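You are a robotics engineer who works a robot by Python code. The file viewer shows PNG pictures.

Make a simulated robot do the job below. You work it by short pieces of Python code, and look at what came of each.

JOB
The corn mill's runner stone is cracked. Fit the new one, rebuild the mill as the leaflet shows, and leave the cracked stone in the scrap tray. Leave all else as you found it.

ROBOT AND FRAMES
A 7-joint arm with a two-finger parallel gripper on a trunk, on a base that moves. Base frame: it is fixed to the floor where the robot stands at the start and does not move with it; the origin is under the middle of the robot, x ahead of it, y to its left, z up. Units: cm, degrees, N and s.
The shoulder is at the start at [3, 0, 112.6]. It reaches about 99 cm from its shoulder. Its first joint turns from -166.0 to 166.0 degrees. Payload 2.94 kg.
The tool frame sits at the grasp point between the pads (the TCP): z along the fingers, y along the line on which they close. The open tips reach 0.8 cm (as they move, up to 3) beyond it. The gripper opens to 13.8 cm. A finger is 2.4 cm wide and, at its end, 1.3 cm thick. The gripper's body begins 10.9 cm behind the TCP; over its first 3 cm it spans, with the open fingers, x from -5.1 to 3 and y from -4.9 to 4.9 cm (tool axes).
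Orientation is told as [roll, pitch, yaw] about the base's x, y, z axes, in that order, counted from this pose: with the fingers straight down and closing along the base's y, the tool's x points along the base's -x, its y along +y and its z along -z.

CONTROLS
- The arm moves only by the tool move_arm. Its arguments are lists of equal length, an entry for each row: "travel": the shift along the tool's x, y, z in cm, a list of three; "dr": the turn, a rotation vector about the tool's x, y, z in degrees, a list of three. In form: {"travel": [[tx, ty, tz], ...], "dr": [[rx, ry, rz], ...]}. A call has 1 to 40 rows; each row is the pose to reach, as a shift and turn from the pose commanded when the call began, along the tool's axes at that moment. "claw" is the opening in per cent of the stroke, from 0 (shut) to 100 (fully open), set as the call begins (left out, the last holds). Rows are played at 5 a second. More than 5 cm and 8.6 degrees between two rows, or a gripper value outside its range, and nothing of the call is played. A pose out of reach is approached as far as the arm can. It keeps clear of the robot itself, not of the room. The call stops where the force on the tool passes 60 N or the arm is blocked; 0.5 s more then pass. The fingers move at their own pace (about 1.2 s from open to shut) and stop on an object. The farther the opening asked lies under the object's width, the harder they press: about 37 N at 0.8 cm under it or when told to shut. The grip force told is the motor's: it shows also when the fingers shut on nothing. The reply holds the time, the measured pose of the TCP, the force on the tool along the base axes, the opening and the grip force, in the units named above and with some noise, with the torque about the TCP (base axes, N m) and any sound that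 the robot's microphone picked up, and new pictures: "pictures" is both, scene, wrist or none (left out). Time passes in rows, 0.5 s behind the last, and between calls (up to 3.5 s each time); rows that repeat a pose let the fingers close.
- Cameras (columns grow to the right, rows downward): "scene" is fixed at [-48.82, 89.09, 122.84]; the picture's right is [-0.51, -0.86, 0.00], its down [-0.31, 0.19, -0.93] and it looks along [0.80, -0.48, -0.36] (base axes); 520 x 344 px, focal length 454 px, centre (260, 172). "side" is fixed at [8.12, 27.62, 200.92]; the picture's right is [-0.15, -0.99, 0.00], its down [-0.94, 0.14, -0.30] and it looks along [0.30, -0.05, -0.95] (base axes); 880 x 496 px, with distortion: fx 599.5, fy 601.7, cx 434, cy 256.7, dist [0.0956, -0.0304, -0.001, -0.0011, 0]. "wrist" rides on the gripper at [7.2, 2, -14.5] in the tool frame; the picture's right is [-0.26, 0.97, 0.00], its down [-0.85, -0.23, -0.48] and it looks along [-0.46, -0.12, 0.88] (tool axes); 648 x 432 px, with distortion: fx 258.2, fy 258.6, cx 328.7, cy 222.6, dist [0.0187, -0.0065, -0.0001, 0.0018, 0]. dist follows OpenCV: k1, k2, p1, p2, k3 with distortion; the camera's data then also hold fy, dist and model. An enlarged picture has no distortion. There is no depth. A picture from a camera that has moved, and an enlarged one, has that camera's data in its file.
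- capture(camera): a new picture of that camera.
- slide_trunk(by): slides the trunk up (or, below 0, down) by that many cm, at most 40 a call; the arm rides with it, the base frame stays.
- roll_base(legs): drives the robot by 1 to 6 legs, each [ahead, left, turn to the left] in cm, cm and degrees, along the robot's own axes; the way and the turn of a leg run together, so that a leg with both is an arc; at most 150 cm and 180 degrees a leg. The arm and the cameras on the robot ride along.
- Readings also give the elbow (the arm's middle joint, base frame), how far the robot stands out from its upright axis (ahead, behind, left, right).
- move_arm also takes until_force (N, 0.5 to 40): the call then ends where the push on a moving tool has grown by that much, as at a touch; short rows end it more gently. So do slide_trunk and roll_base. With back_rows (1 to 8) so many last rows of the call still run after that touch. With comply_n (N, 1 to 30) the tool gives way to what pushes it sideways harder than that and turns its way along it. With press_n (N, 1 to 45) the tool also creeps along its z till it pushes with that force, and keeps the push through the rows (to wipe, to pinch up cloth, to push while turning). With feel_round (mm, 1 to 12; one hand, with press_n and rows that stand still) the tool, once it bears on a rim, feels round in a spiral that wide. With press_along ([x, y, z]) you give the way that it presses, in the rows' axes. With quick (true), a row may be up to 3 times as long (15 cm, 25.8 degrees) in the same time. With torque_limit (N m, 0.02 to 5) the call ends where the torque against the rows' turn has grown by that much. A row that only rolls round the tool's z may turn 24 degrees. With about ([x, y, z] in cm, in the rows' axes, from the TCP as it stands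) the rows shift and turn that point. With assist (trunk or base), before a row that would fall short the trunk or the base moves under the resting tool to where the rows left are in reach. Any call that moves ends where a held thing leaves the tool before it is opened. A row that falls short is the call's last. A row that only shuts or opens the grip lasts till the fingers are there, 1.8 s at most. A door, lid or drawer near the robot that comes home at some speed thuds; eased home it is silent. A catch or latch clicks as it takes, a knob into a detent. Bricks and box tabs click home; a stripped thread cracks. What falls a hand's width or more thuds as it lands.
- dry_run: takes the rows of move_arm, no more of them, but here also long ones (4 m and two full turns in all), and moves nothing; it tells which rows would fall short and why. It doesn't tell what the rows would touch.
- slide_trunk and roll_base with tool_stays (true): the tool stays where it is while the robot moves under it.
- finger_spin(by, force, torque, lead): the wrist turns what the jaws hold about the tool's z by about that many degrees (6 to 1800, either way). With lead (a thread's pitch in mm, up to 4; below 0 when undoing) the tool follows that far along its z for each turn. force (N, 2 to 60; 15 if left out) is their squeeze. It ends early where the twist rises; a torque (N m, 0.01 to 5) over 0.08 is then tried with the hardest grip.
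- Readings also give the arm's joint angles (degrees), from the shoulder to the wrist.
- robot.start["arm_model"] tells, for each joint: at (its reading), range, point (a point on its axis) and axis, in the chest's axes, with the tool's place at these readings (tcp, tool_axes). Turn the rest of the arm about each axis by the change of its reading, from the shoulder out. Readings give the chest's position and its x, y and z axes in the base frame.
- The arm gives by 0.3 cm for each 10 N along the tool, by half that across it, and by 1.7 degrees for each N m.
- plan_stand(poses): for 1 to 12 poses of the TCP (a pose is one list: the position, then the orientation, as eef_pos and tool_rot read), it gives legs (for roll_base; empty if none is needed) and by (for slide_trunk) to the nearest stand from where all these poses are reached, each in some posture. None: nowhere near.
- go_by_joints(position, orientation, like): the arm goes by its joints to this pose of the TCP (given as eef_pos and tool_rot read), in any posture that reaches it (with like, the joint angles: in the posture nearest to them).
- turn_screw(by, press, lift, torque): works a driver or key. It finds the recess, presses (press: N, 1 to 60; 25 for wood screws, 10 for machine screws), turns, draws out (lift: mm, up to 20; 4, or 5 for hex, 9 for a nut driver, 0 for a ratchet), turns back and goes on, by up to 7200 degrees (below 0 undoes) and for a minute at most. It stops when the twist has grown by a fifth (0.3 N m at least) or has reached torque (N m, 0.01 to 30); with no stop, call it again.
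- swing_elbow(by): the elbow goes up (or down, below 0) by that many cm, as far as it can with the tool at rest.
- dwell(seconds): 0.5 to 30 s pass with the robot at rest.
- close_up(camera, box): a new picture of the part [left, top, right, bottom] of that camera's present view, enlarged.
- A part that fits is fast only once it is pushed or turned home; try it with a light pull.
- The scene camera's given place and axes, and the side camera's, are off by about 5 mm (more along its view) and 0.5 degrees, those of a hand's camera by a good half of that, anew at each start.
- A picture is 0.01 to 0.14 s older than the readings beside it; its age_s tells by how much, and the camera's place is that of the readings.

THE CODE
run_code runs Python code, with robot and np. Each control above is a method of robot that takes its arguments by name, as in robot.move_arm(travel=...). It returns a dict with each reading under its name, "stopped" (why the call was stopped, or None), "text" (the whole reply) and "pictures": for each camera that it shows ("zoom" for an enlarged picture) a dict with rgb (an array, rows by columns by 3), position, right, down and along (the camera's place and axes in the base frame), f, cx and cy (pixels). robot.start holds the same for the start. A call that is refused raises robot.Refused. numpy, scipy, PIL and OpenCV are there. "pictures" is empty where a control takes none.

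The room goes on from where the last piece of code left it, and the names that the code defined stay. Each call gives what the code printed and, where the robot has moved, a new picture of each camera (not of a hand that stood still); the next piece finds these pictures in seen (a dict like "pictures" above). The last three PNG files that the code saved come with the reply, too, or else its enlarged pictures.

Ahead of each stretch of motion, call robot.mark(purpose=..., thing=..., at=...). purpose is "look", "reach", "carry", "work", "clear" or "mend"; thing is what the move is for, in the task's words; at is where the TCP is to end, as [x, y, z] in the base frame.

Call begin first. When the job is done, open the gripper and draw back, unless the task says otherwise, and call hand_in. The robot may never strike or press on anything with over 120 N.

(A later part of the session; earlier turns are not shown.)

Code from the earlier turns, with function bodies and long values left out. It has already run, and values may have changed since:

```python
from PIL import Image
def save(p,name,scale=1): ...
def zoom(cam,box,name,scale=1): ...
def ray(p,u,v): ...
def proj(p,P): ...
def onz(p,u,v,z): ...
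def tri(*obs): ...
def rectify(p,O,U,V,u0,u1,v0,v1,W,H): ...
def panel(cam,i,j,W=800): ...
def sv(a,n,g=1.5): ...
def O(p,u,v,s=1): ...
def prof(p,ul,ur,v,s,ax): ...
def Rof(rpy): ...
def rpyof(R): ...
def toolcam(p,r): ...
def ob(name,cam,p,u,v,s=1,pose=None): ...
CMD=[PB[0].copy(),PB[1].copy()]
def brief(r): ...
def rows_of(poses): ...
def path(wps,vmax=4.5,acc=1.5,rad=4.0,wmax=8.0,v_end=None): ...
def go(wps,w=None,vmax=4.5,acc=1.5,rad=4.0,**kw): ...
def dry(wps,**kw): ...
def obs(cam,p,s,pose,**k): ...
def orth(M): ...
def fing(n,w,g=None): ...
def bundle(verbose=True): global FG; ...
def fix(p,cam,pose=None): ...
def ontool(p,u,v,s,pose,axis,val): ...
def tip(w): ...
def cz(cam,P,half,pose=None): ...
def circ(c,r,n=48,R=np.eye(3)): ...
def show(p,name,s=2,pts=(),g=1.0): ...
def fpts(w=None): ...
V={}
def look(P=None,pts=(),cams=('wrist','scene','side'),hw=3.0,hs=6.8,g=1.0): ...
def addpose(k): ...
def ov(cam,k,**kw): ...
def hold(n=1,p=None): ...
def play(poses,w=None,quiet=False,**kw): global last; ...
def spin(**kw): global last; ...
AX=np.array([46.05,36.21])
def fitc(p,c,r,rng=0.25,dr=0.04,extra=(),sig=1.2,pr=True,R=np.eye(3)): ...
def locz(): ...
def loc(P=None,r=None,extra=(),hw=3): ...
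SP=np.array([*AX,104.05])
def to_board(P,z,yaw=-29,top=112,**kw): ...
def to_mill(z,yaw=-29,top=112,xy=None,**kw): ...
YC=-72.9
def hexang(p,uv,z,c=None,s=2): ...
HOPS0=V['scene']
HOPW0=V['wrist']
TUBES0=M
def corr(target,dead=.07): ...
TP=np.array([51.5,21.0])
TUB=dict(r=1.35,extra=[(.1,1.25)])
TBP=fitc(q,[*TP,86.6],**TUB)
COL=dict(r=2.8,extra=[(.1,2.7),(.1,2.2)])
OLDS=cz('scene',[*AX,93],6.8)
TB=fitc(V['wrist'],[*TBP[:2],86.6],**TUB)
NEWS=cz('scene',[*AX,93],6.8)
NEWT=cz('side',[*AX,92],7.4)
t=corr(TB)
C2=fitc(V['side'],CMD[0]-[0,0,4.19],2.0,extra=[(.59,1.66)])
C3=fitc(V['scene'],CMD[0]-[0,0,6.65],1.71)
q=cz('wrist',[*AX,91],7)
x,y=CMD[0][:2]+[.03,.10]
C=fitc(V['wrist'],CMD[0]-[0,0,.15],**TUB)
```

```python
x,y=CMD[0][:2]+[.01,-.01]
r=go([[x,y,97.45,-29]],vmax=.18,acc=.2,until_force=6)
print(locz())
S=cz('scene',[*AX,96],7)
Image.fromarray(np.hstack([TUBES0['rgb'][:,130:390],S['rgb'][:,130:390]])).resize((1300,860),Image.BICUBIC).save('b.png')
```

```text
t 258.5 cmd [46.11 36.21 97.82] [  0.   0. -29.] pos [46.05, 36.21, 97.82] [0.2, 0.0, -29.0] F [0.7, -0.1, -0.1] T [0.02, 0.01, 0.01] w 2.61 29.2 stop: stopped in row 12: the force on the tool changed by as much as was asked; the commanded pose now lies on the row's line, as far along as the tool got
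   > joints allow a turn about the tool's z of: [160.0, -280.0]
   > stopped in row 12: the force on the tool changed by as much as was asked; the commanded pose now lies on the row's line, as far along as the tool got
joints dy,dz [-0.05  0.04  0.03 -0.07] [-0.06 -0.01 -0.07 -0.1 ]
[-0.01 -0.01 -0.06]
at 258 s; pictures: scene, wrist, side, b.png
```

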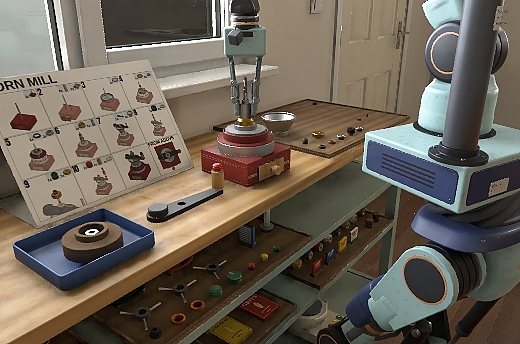

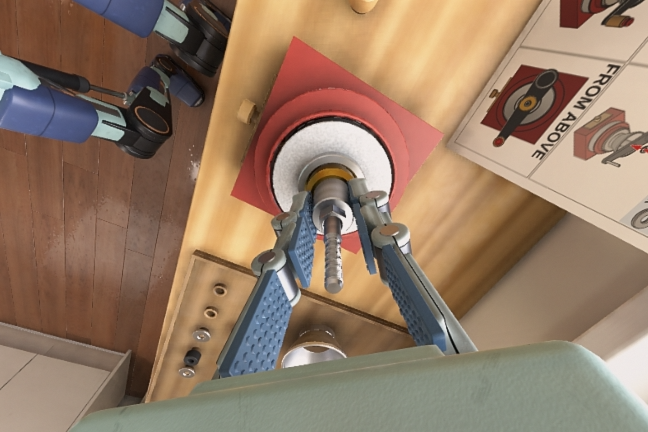

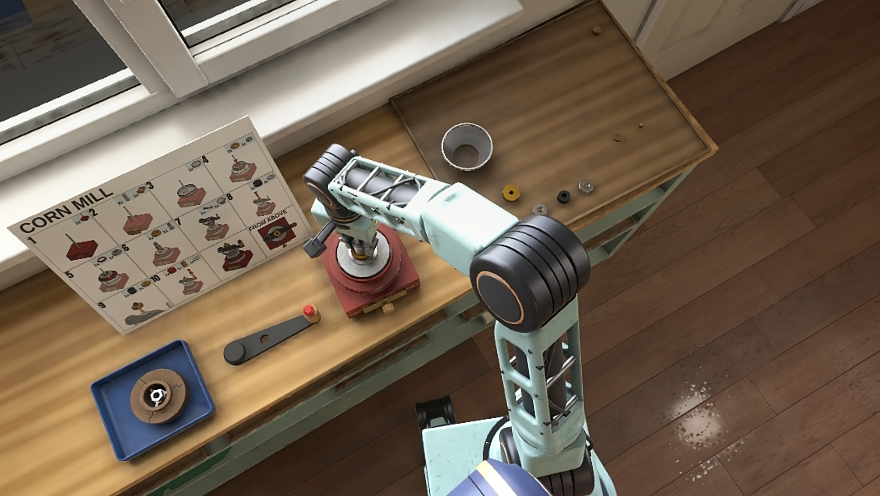

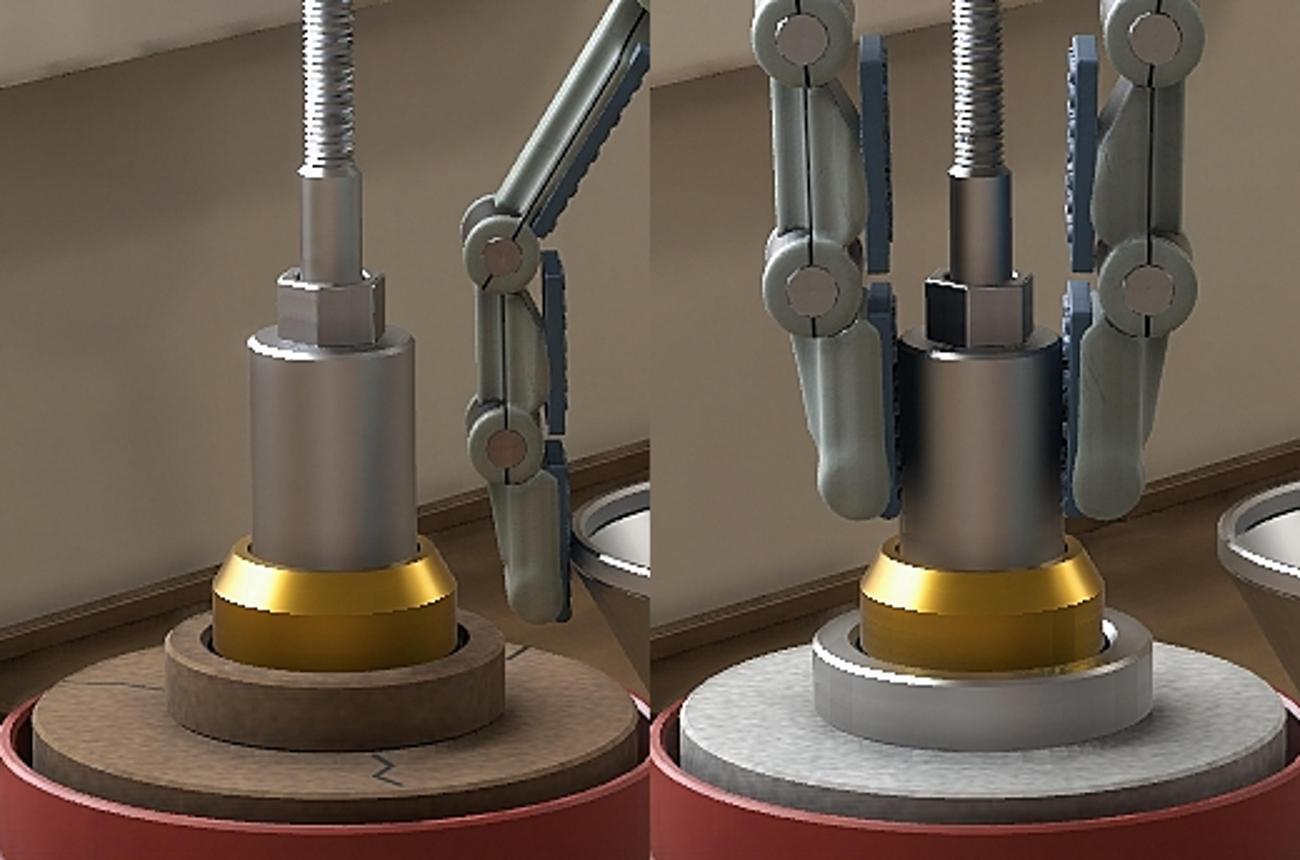

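```python
x,y=CMD[0][:2];CMD[0][2]=97.72
robot.mark(purpose='clear',thing='drive sleeve with brass ring',at=[float(x),float(y),97.8])
play(hold(1),w=4.2)
HP2=np.array([67.7,12.12])
robot.mark(purpose='reach',thing='hopper',at=[*map(float,HP2),86.8])
go([[x,y,111,-29],[56,25,109,-29],[*HP2,97,-29],[*HP2,86.85,-29,2.4]],w=12.4,rad=5)
loc()
HOPC=dict(r=5.42,extra=[(.12,5.08),(-4.55,2.85)])
print('ref');fitc(HOPW0,[*AX,97.15],**HOPC,dr=.06)
look(P=CMD[0]-[0,0,1.5],cams=('wrist','scene'),hw=6.5,hs=8,pts=[circ([*HP2,86.58],5.42)])
HC=fitc(V['wrist'],[*HP2,86.58],**HOPC,dr=.06)
```

```text
t 259.4 cmd [46.11 36.21 97.72] [  0.   0. -29.] pos [46.04, 36.21, 97.81] [0.2, 0.0, -29.0] F [-0.5, 0.3, -0.5] T [0.01, 0.0, -0.01] w 4.17 0.0 stop: None
   > mean force: [0.57, 0.16, 0.45]
   > joints allow a turn about the tool's z of: [160.0, -280.0]
t 263.9 cmd [67.7  12.12 86.85] [  0.   0. -29.] pos [67.67, 12.23, 86.81] [-0.1, 0.0, -29.0] F [0.1, 0.1, 0.5] T [0.02, -0.01, 0.04] w 12.35 0.1 stop: None
   > joints allow a turn about the tool's z of: [170.0, -230.0]
joints dy,dz [ 0.03  0.09  0.16 -0.02] [-0.09 -0.14 -0.1  -0.07]
hand at [67.73 12.18 86.75] shift [ 0.03  0.06 -0.1 ]
ref
fit [46.   36.27 97.15] d [-0.05  0.06] r 5.367 score 13.01
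fit [67.75 12.11 86.58] d [ 0.05 -0.01] r 5.406 score 12.39
at 264 s; pictures: scene, wrist, side, a.png, b.png
```

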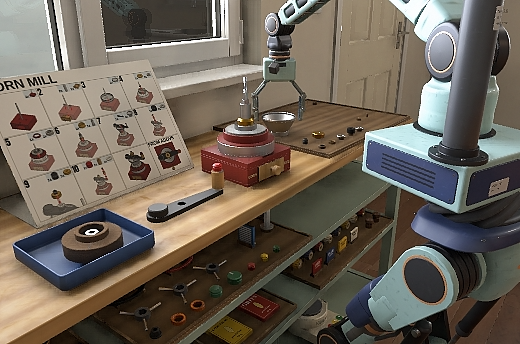

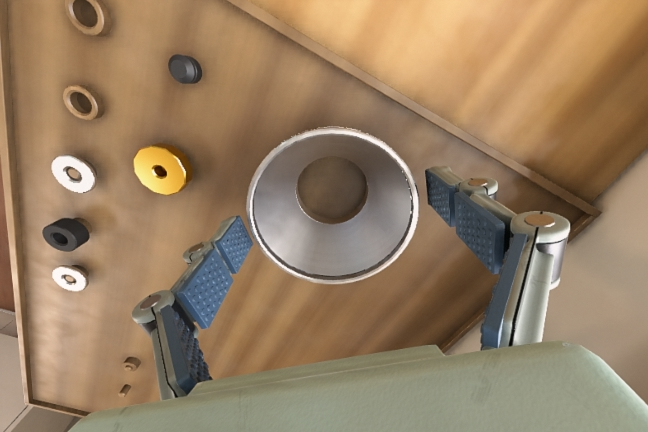

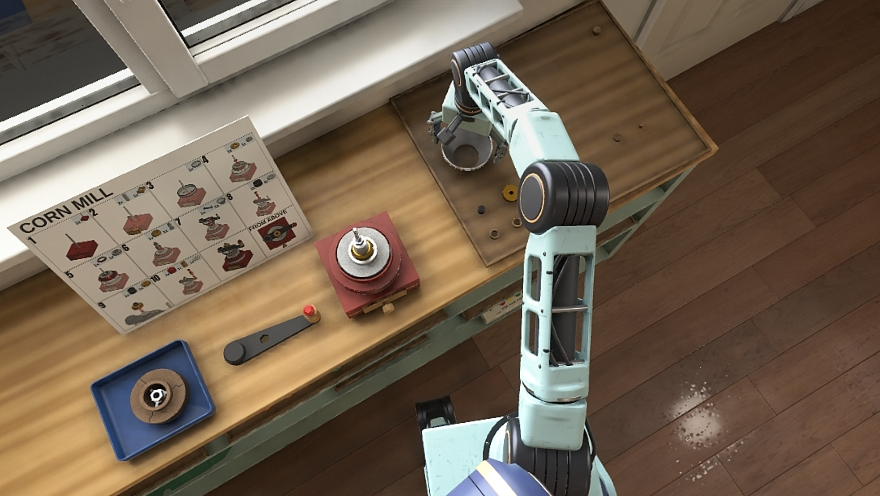

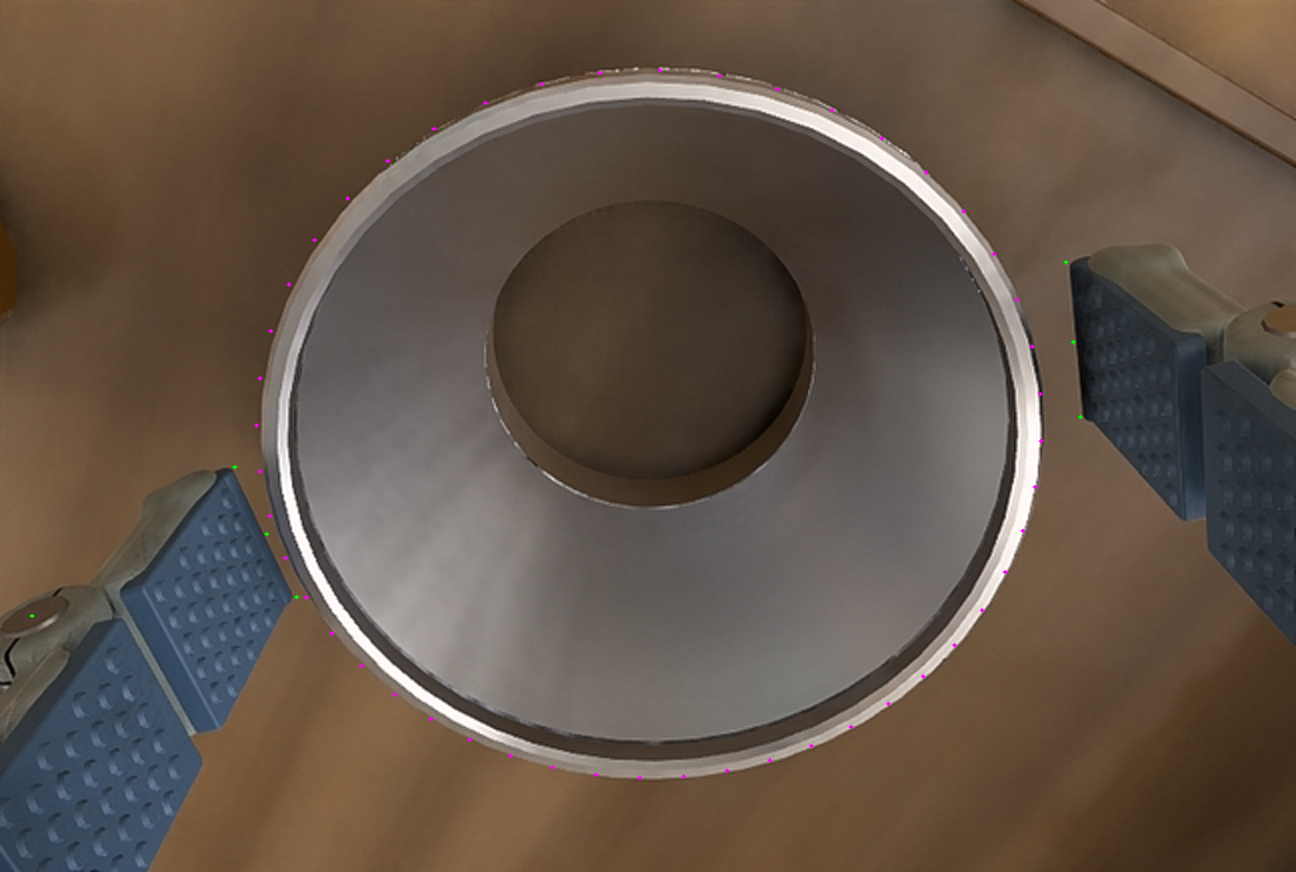

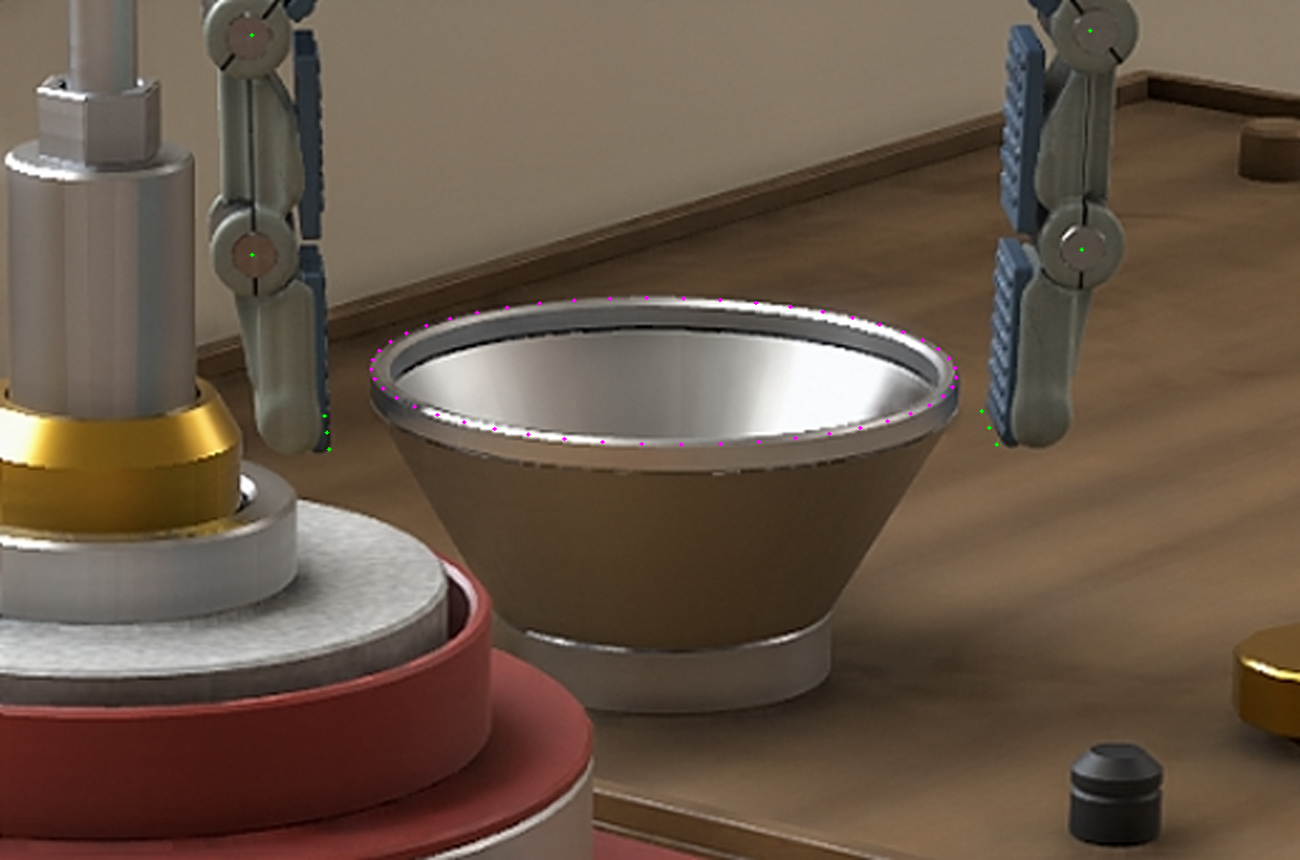

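```python
STN=cz('side',[*AX,92],7.4);SC=fitc(STN,[*AX,92.52],**COL)
t=corr(HC)
play(hold(4,[*t,CMD[0][2]]),w=10.2)
robot.mark(purpose='carry',thing='hopper',at=[*map(float,AX),97.35])
go([[*t,112,-29],[*AX,115.5,-29],[*AX,99.2,-29,2.4]],rad=5,acc=1.2)
loc(SP,.3)
look(P=[*AX,96],cams=('wrist','scene'),hw=6.5,hs=8)
C=fitc(V['wrist'],CMD[0]-[0,0,.17],**HOPC,dr=.06);print('hopper',C-SP)
C=fitc(V['wrist'],CMD[0]-[0,0,4.72],2.85,dr=.06);print('neck',C-SP)
```

```text
fit [46.13 36.2  92.52] d [ 0.08 -0.01] r 2.815 score 15.80
t 265.4 cmd [67.74 12.15 86.75] [  0.   0. -29.] pos [67.68, 12.22, 86.83] [-0.2, 0.0, -29.0] F [0.9, 1.2, 0.6] T [0.04, 0.04, 0.0] w 10.84 22.3 stop: None
   > mean force: [0.03, 0.25, 0.24]
   > joints allow a turn about the tool's z of: [170.0, -230.0]
t 270.6 cmd [46.05 36.21 99.2 ] [  0.   0. -29.] pos [45.96, 36.28, 99.38] [-0.2, 0.0, -29.0] F [0.1, 0.3, -2.4] T [-0.05, 0.01, 0.02] w 10.84 22.0 stop: None
   > joints allow a turn about the tool's z of: [110.0, -280.0]
joints dy,dz [-0.07  0.01  0.05 -0.06] [0.09 0.11 0.05 0.09]
fit [ 46.    36.23 104.05] d [-0.05  0.02] r 0.292 score 2.19
hand at [46.1  36.18 99.28] shift [ 0.05 -0.03  0.08]
fit [46.12 36.15 99.11] d [ 0.02 -0.03] r 5.412 score 12.89
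hopper [ 0.07 -0.06 -4.94]
fit [46.16 36.14 94.56] d [ 0.06 -0.03] r 2.867 score 4.02
neck [ 0.11 -0.07 -9.49]
at 271 s; pictures: scene, wrist, side, a.png, b.png
```

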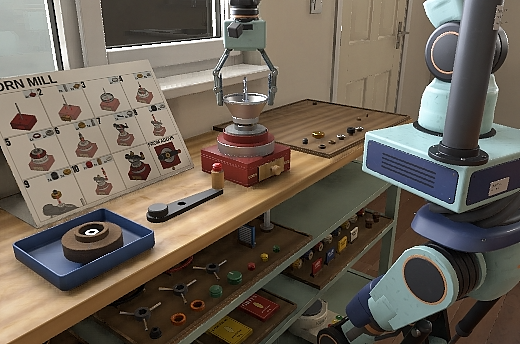

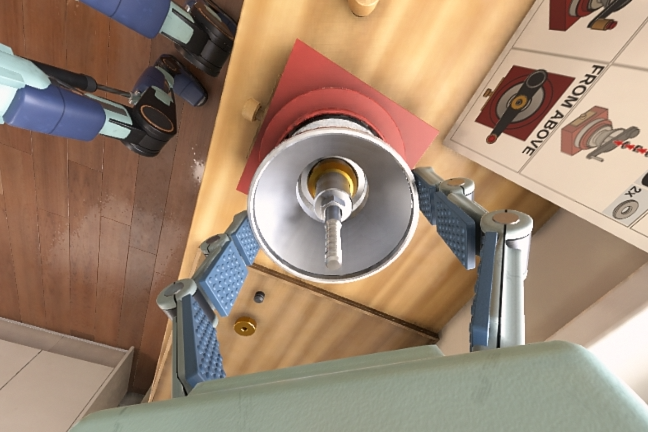

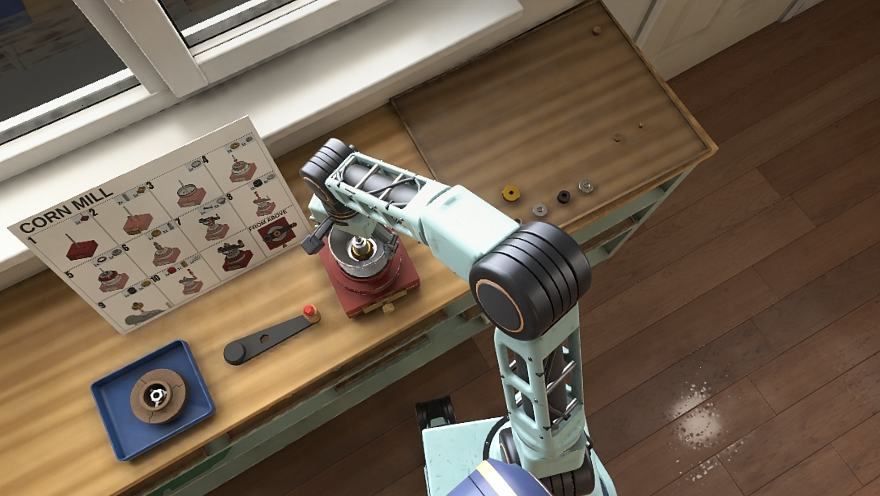

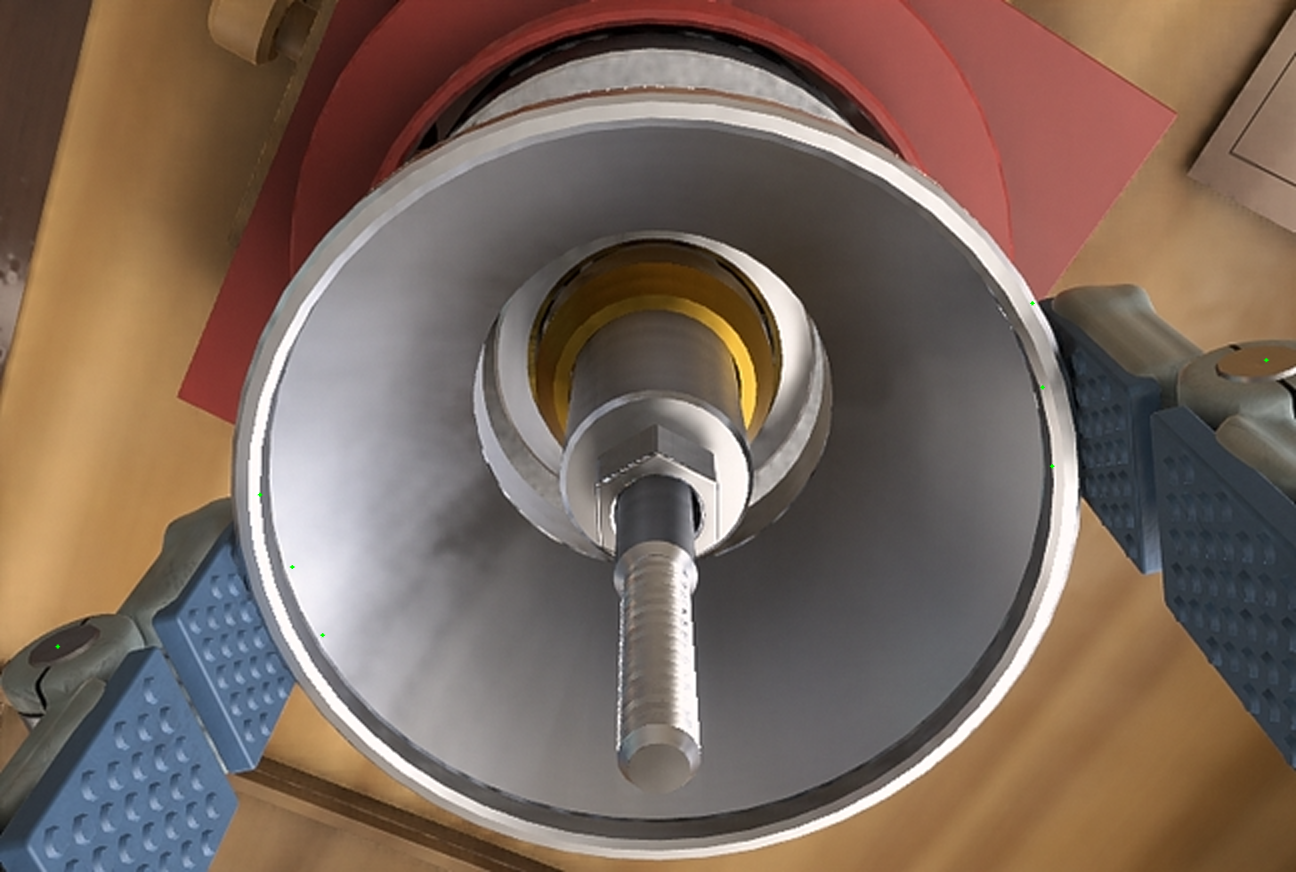

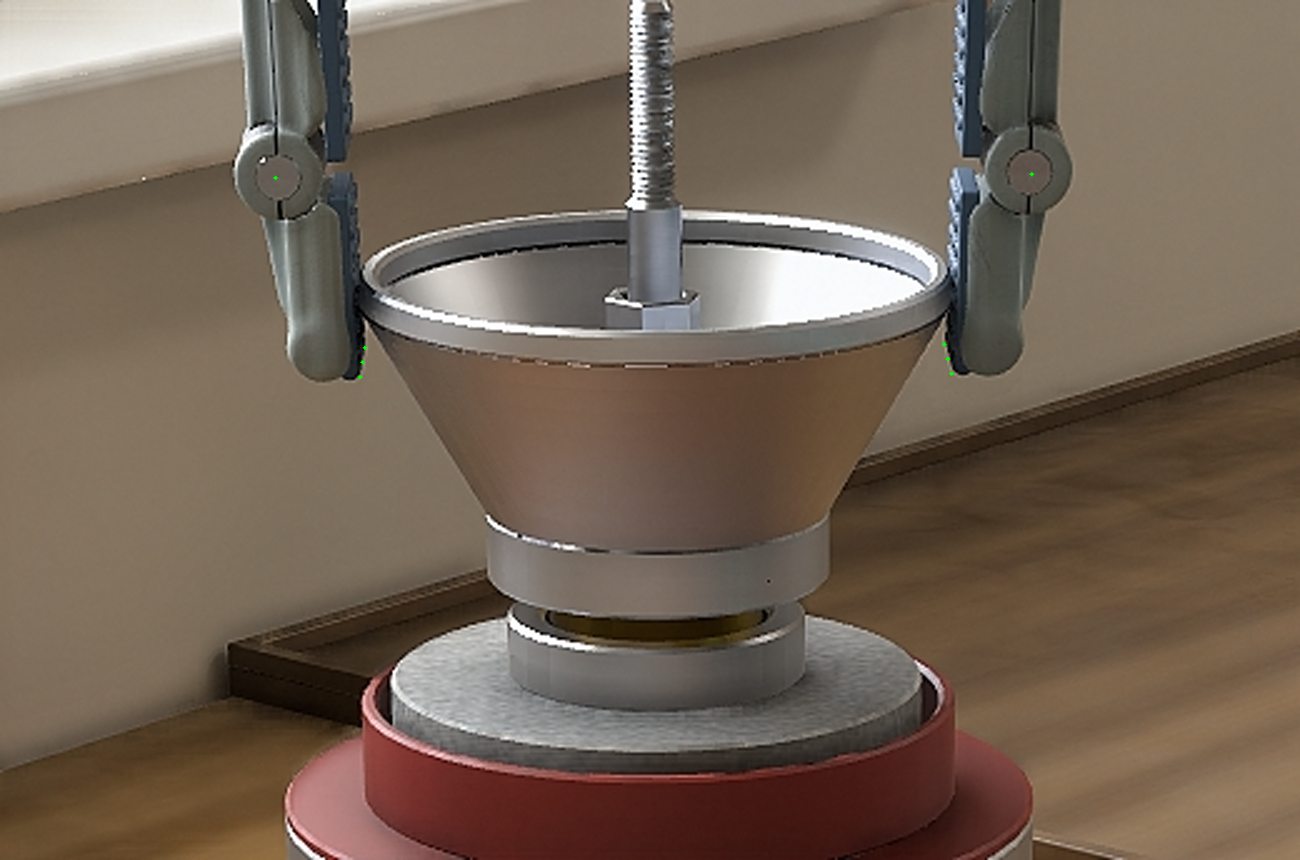

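```python
x,y=CMD[0][:2]+[-.005,.025]
r=go([[x,y,97.05,-29]],vmax=.2,acc=.2,until_force=6)
print(locz())
S=cz('scene',[*AX,96],8)
Image.fromarray(np.hstack([HOPS0['rgb'][:,130:390],S['rgb'][:,130:390]])).resize((1300,860),Image.BICUBIC).save('b.png')
```

```text
t 273.7 cmd [46.09 36.2  97.49] [  0.   0. -29.] pos [46.09, 36.15, 97.49] [-0.2, 0.0, -29.0] F [0.6, 0.1, 0.3] T [0.02, -0.02, 0.01] w 10.84 22.2 stop: stopped in row 12: the force on the tool changed by as much as was asked; the commanded pose now lies on the row's line, as far along as the tool got
   > joints allow a turn about the tool's z of: [160.0, -280.0]
   > stopped in row 12: the force on the tool changed by as much as was asked; the commanded pose now lies on the row's line, as far along as the tool got
joints dy,dz [-0.12 -0.01  0.   -0.1 ] [-0.08 -0.07 -0.12 -0.09]
[-0.03 -0.05 -0.09]
at 274 s; pictures: scene, wrist, side, b.png
```

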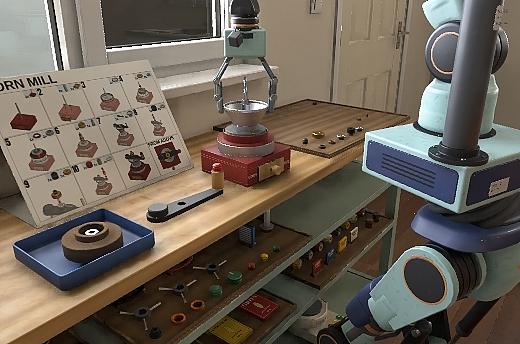

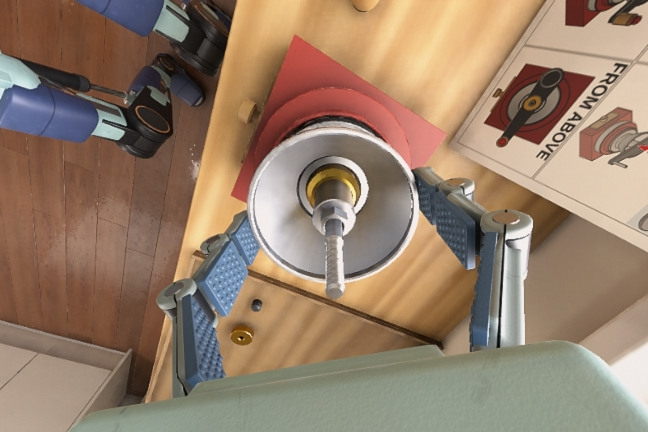

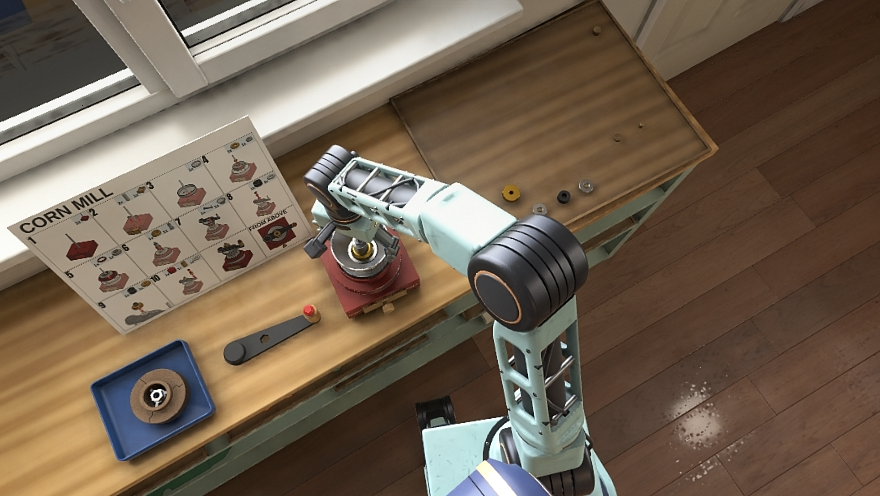

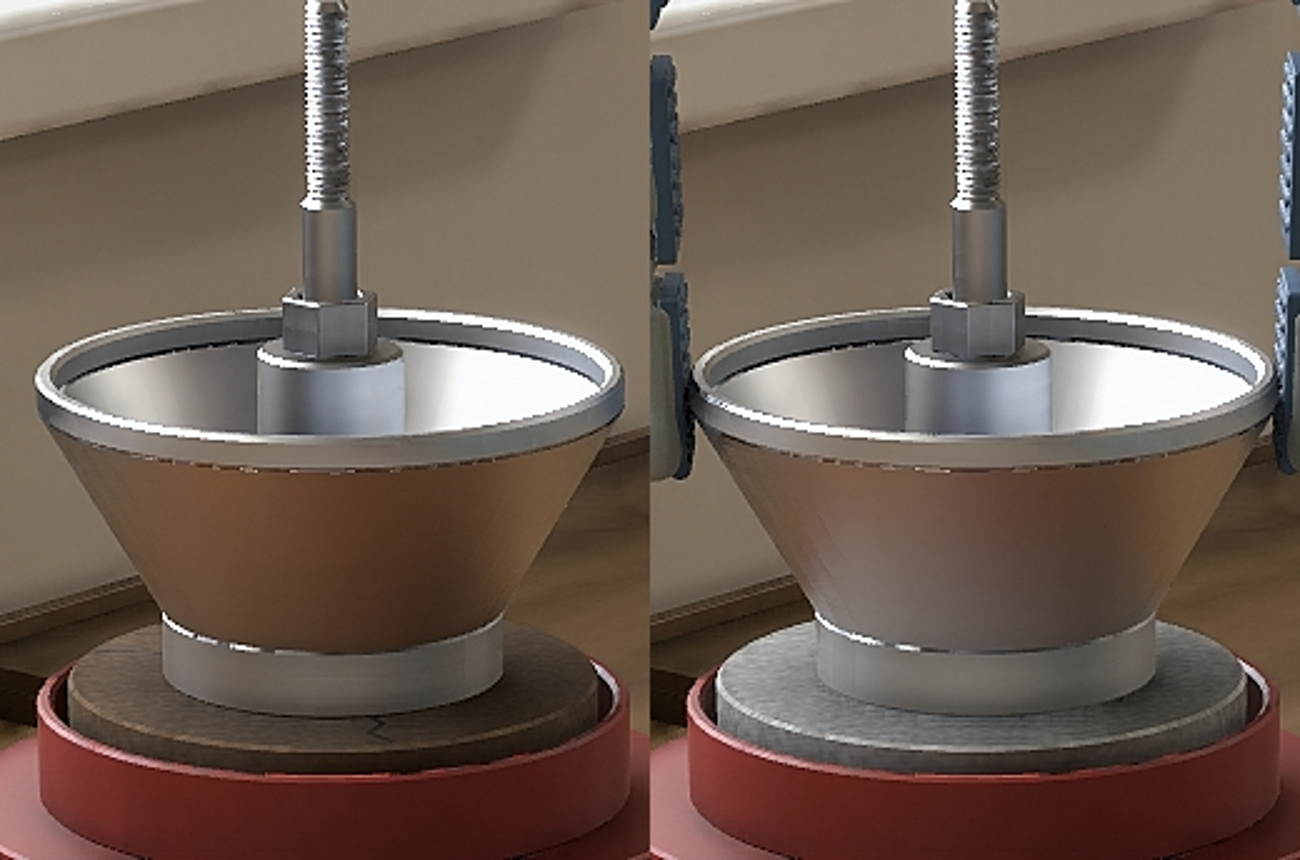

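```python
x,y=CMD[0][:2];CMD[0][2]=97.35
robot.mark(purpose='clear',thing='hopper',at=[float(x),float(y),101])
play(hold(2)+path([[x,y,101,-29]]),w=12.0)
c0=CMD[0].copy();loc(SP,.3)
HX=cz('wrist',[*AX,98.6],2.5);show(HX,'c.png',2);TUBC=fitc(HX,[*AX,97.6],**TUB)
CMD[0]=(CMD[0]+c0)/2;x,y=CMD[0][:2]
CR2=np.array([34.55,57.65])
robot.mark(purpose='reach',thing='crank',at=[*map(float,CR2),83.05])
go([[x,y,111,-29],[39,49.5,108,-52],[*CR2,96,YC],[*CR2,83.45,YC,2.2]],w=5.6,rad=5)
loc()
look(cams=('wrist','scene'),hw=6,hs=8)
```

```text
t 275.5 cmd [ 46.09  36.2  101.  ] [  0.   0. -29.] pos [46.13, 36.14, 101.18] [-0.1, -0.1, -29.0] F [-0.6, -1.1, -0.3] T [-0.01, 0.02, -0.03] w 12.0 0.1 stop: None
   > joints allow a turn about the tool's z of: [110.0, -280.0]
joints dy,dz [-0.06 -0.05  0.03 -0.14] [ 0.02  0.03 -0.    0.  ]
fit [ 46.03  36.22 104.05] d [-0.02  0.01] r 0.295 score 5.38
hand at [ 46.08  36.14 101.01] shift [-0.01 -0.06  0.01]
fit [46.06 36.25 97.6 ] d [0.01 0.04] r 1.349 score 7.50
t 279.8 cmd [34.55 57.65 83.45] [  0.    0.  -72.9] pos [34.44, 57.55, 83.46] [0.0, 0.0, -72.8] F [0.4, 1.0, 0.0] T [0.01, 0.03, 0.0] w 5.57 0.0 stop: None
   > joints allow a turn about the tool's z of: [80.0, -350.0]
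joints dy,dz [-0.07 -0.12  0.05 -0.19] [-0.    0.09 -0.03  0.01]
hand at [34.47 57.63 83.47] shift [-0.08 -0.02  0.02]
at 280 s; pictures: scene, wrist, side, c.png, a.png, b.png
```

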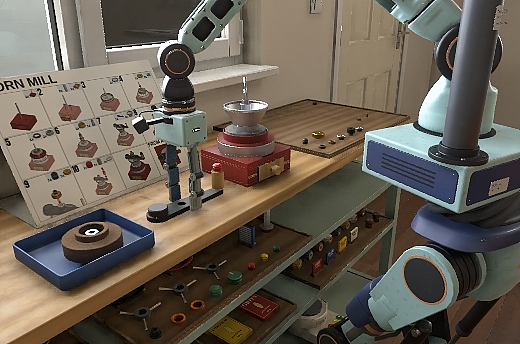

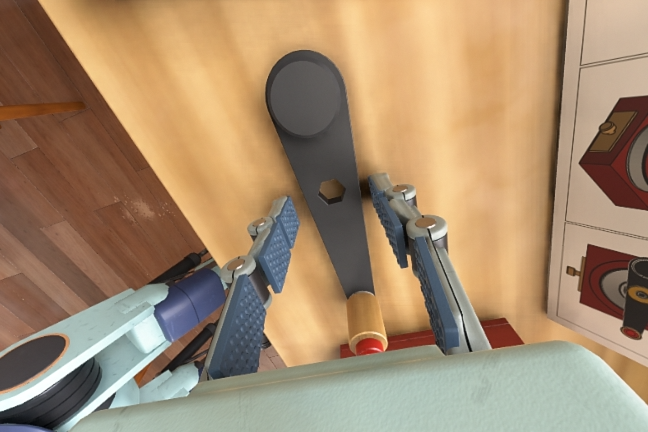

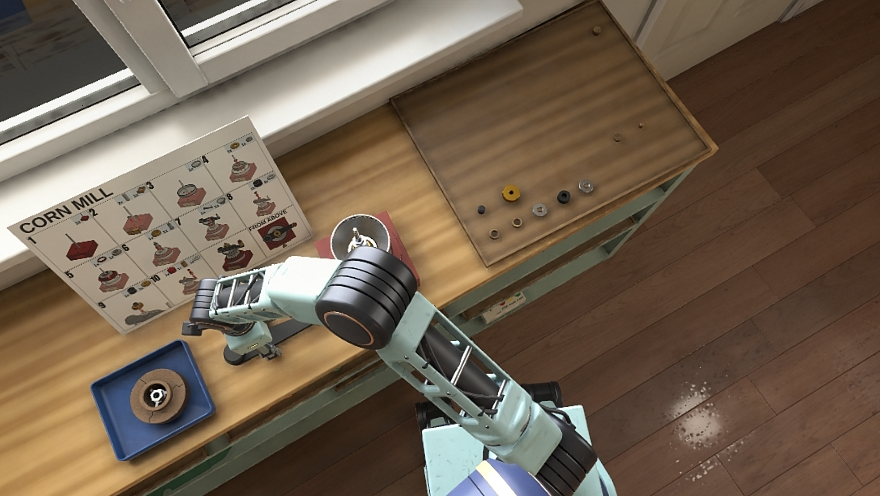

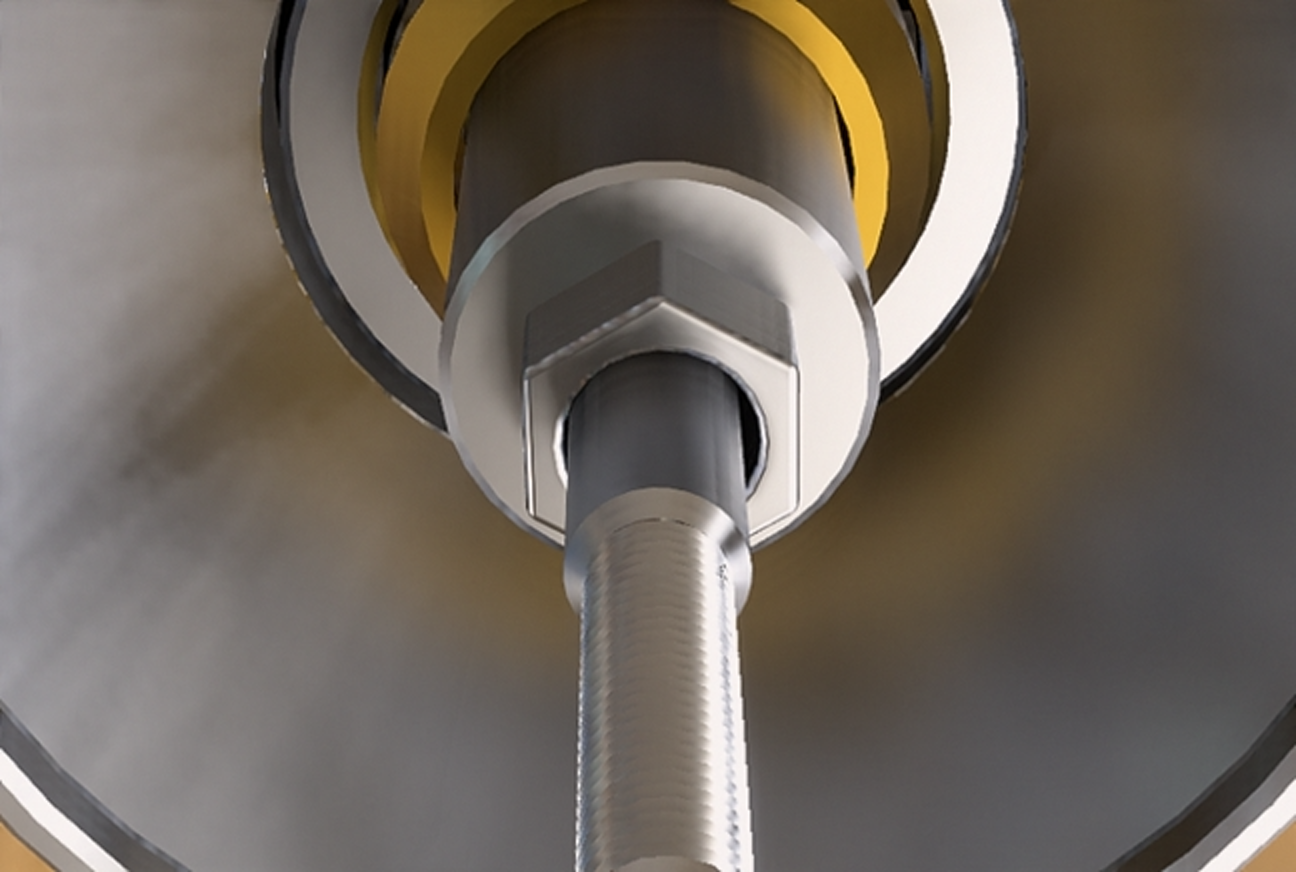

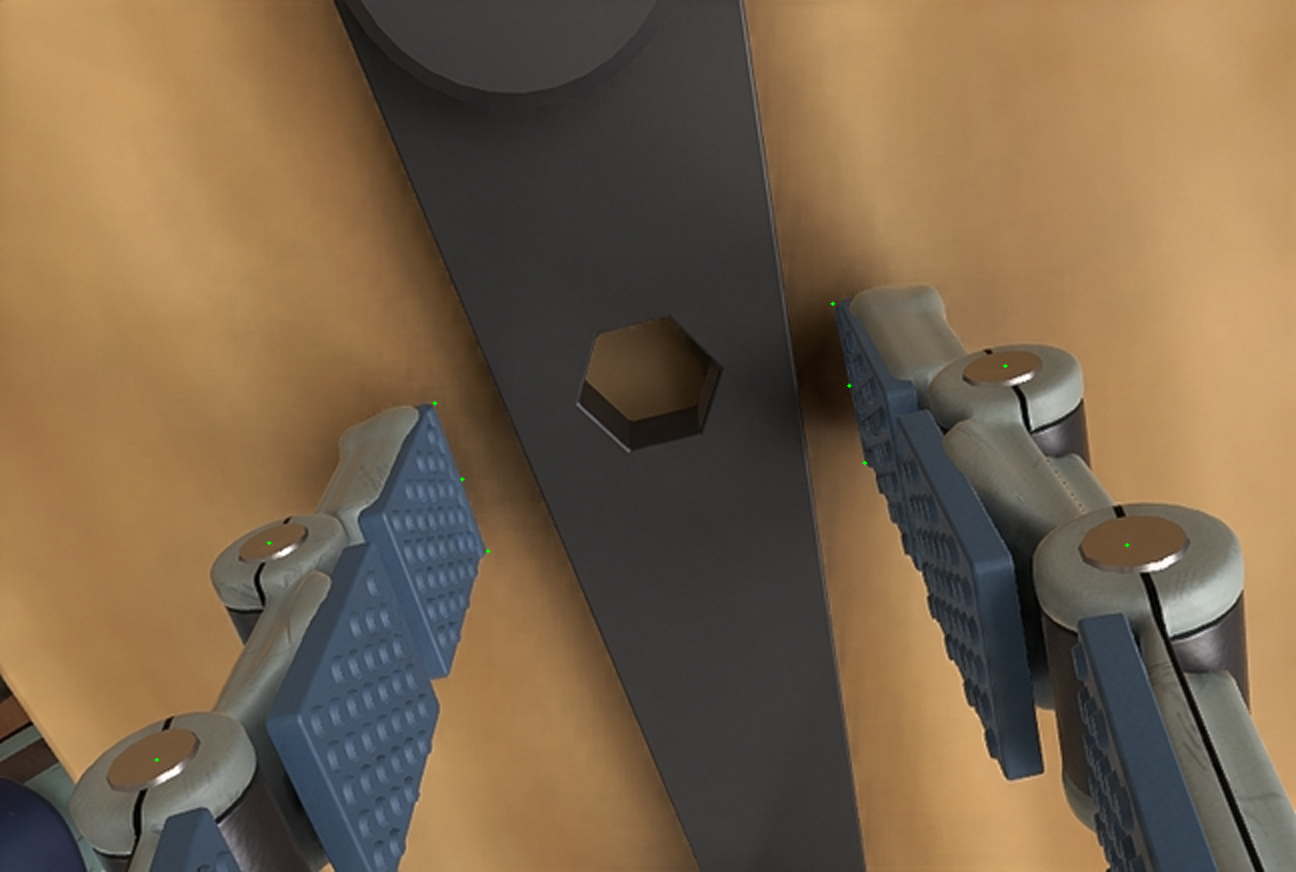

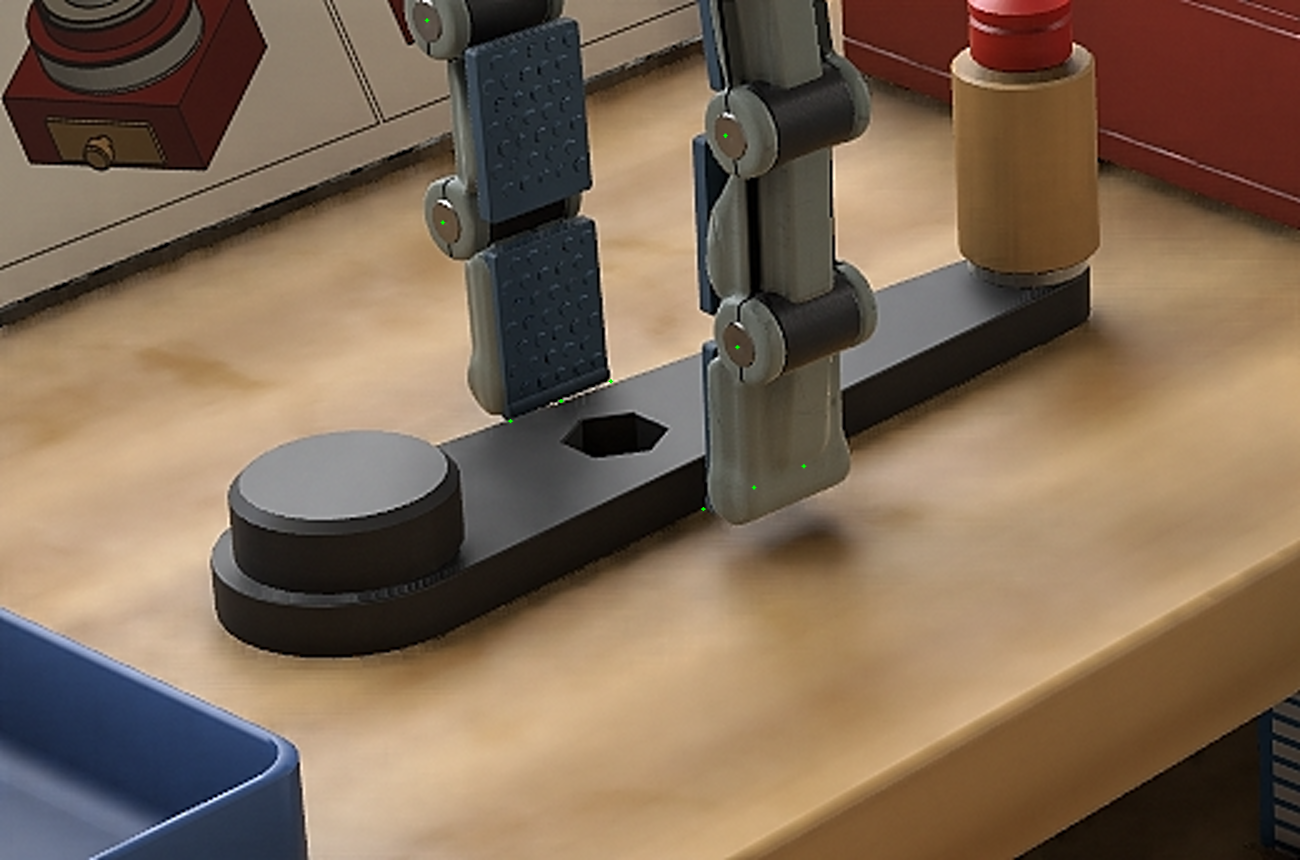

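```python
hexang(HX,[(661,296),(799,367),(799,511),(528,515),(524,373)],98.62,TUBC[:2])
uv=[(595,335),(670,315),(723,368),(703,433),(628,451),(576,402)]
hexang(V['wrist'],uv,81.08)
H=np.mean([onz(*O(V['wrist'],*a,2),81.08) for a in uv],0);print('hub in tool',CMD[1].T@(H-CMD[0]))
t=corr(H[:2]-.78*CMD[1][:2,0])
play(hold(1,[*t,83.12]),w=4.7)
play(hold(3),w=2.9)
GX=AX-0.78*CMD[1][:2,0]
robot.mark(purpose='carry',thing='crank',at=[*map(float,GX),100.7])
go([[*t,110.5,YC],[*GX,112.5,YC],[*GX,107.8,YC,1.5]],rad=5,vmax=4,acc=1.2)
loc()
look(P=CMD[0]-[0,0,2.3],cams=('wrist','scene'),hw=3,hs=8,pts=[circ(SP,.3)],g=1.3)
```

```text
hex centre [46.06 36.25] r [0.88 0.91 0.93 0.91 0.89] corner azimuth mod 60: 17.3
hex centre [34.39 58.49] r [1.   1.01 1.01 1.02 1.01 1.02] corner azimuth mod 60: 17.0
hub in tool [0.84 0.18 2.39]
t 280.4 cmd [34.57 57.7  83.12] [  0.    0.  -72.9] pos [34.46, 57.59, 83.21] [0.0, 0.0, -72.8] F [0.5, 0.3, -0.9] T [0.02, -0.03, 0.0] w 4.66 0.0 stop: None
   > joints allow a turn about the tool's z of: [80.0, -340.0]
t 281.6 cmd [34.57 57.7  83.12] [  0.    0.  -72.9] pos [34.49, 57.61, 83.23] [0.1, 0.0, -72.9] F [0.8, 0.1, 0.2] T [0.05, -0.07, 0.0] w 3.98 37.1 stop: None
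   > mean force: [0.46, 0.02, 0.3]
   > joints allow a turn about the tool's z of: [80.0, -340.0]
t 285.9 cmd [ 46.28  35.46 107.8 ] [  0.    0.  -72.9] pos [46.35, 35.36, 107.79] [0.0, -0.1, -72.9] F [0.0, 0.6, -3.0] T [0.0, -0.02, -0.01] w 3.98 36.7 stop: None
   > joints allow a turn about the tool's z of: [70.0, -320.0]
joints dy,dz [-0.06  0.09  0.05 -0.02] [-0.05 -0.03 -0.1  -0.08]
hand at [ 46.29  35.47 107.74] shift [ 0.01  0.   -0.06]
at 286 s; pictures: scene, wrist, side, a.png, b.png
```

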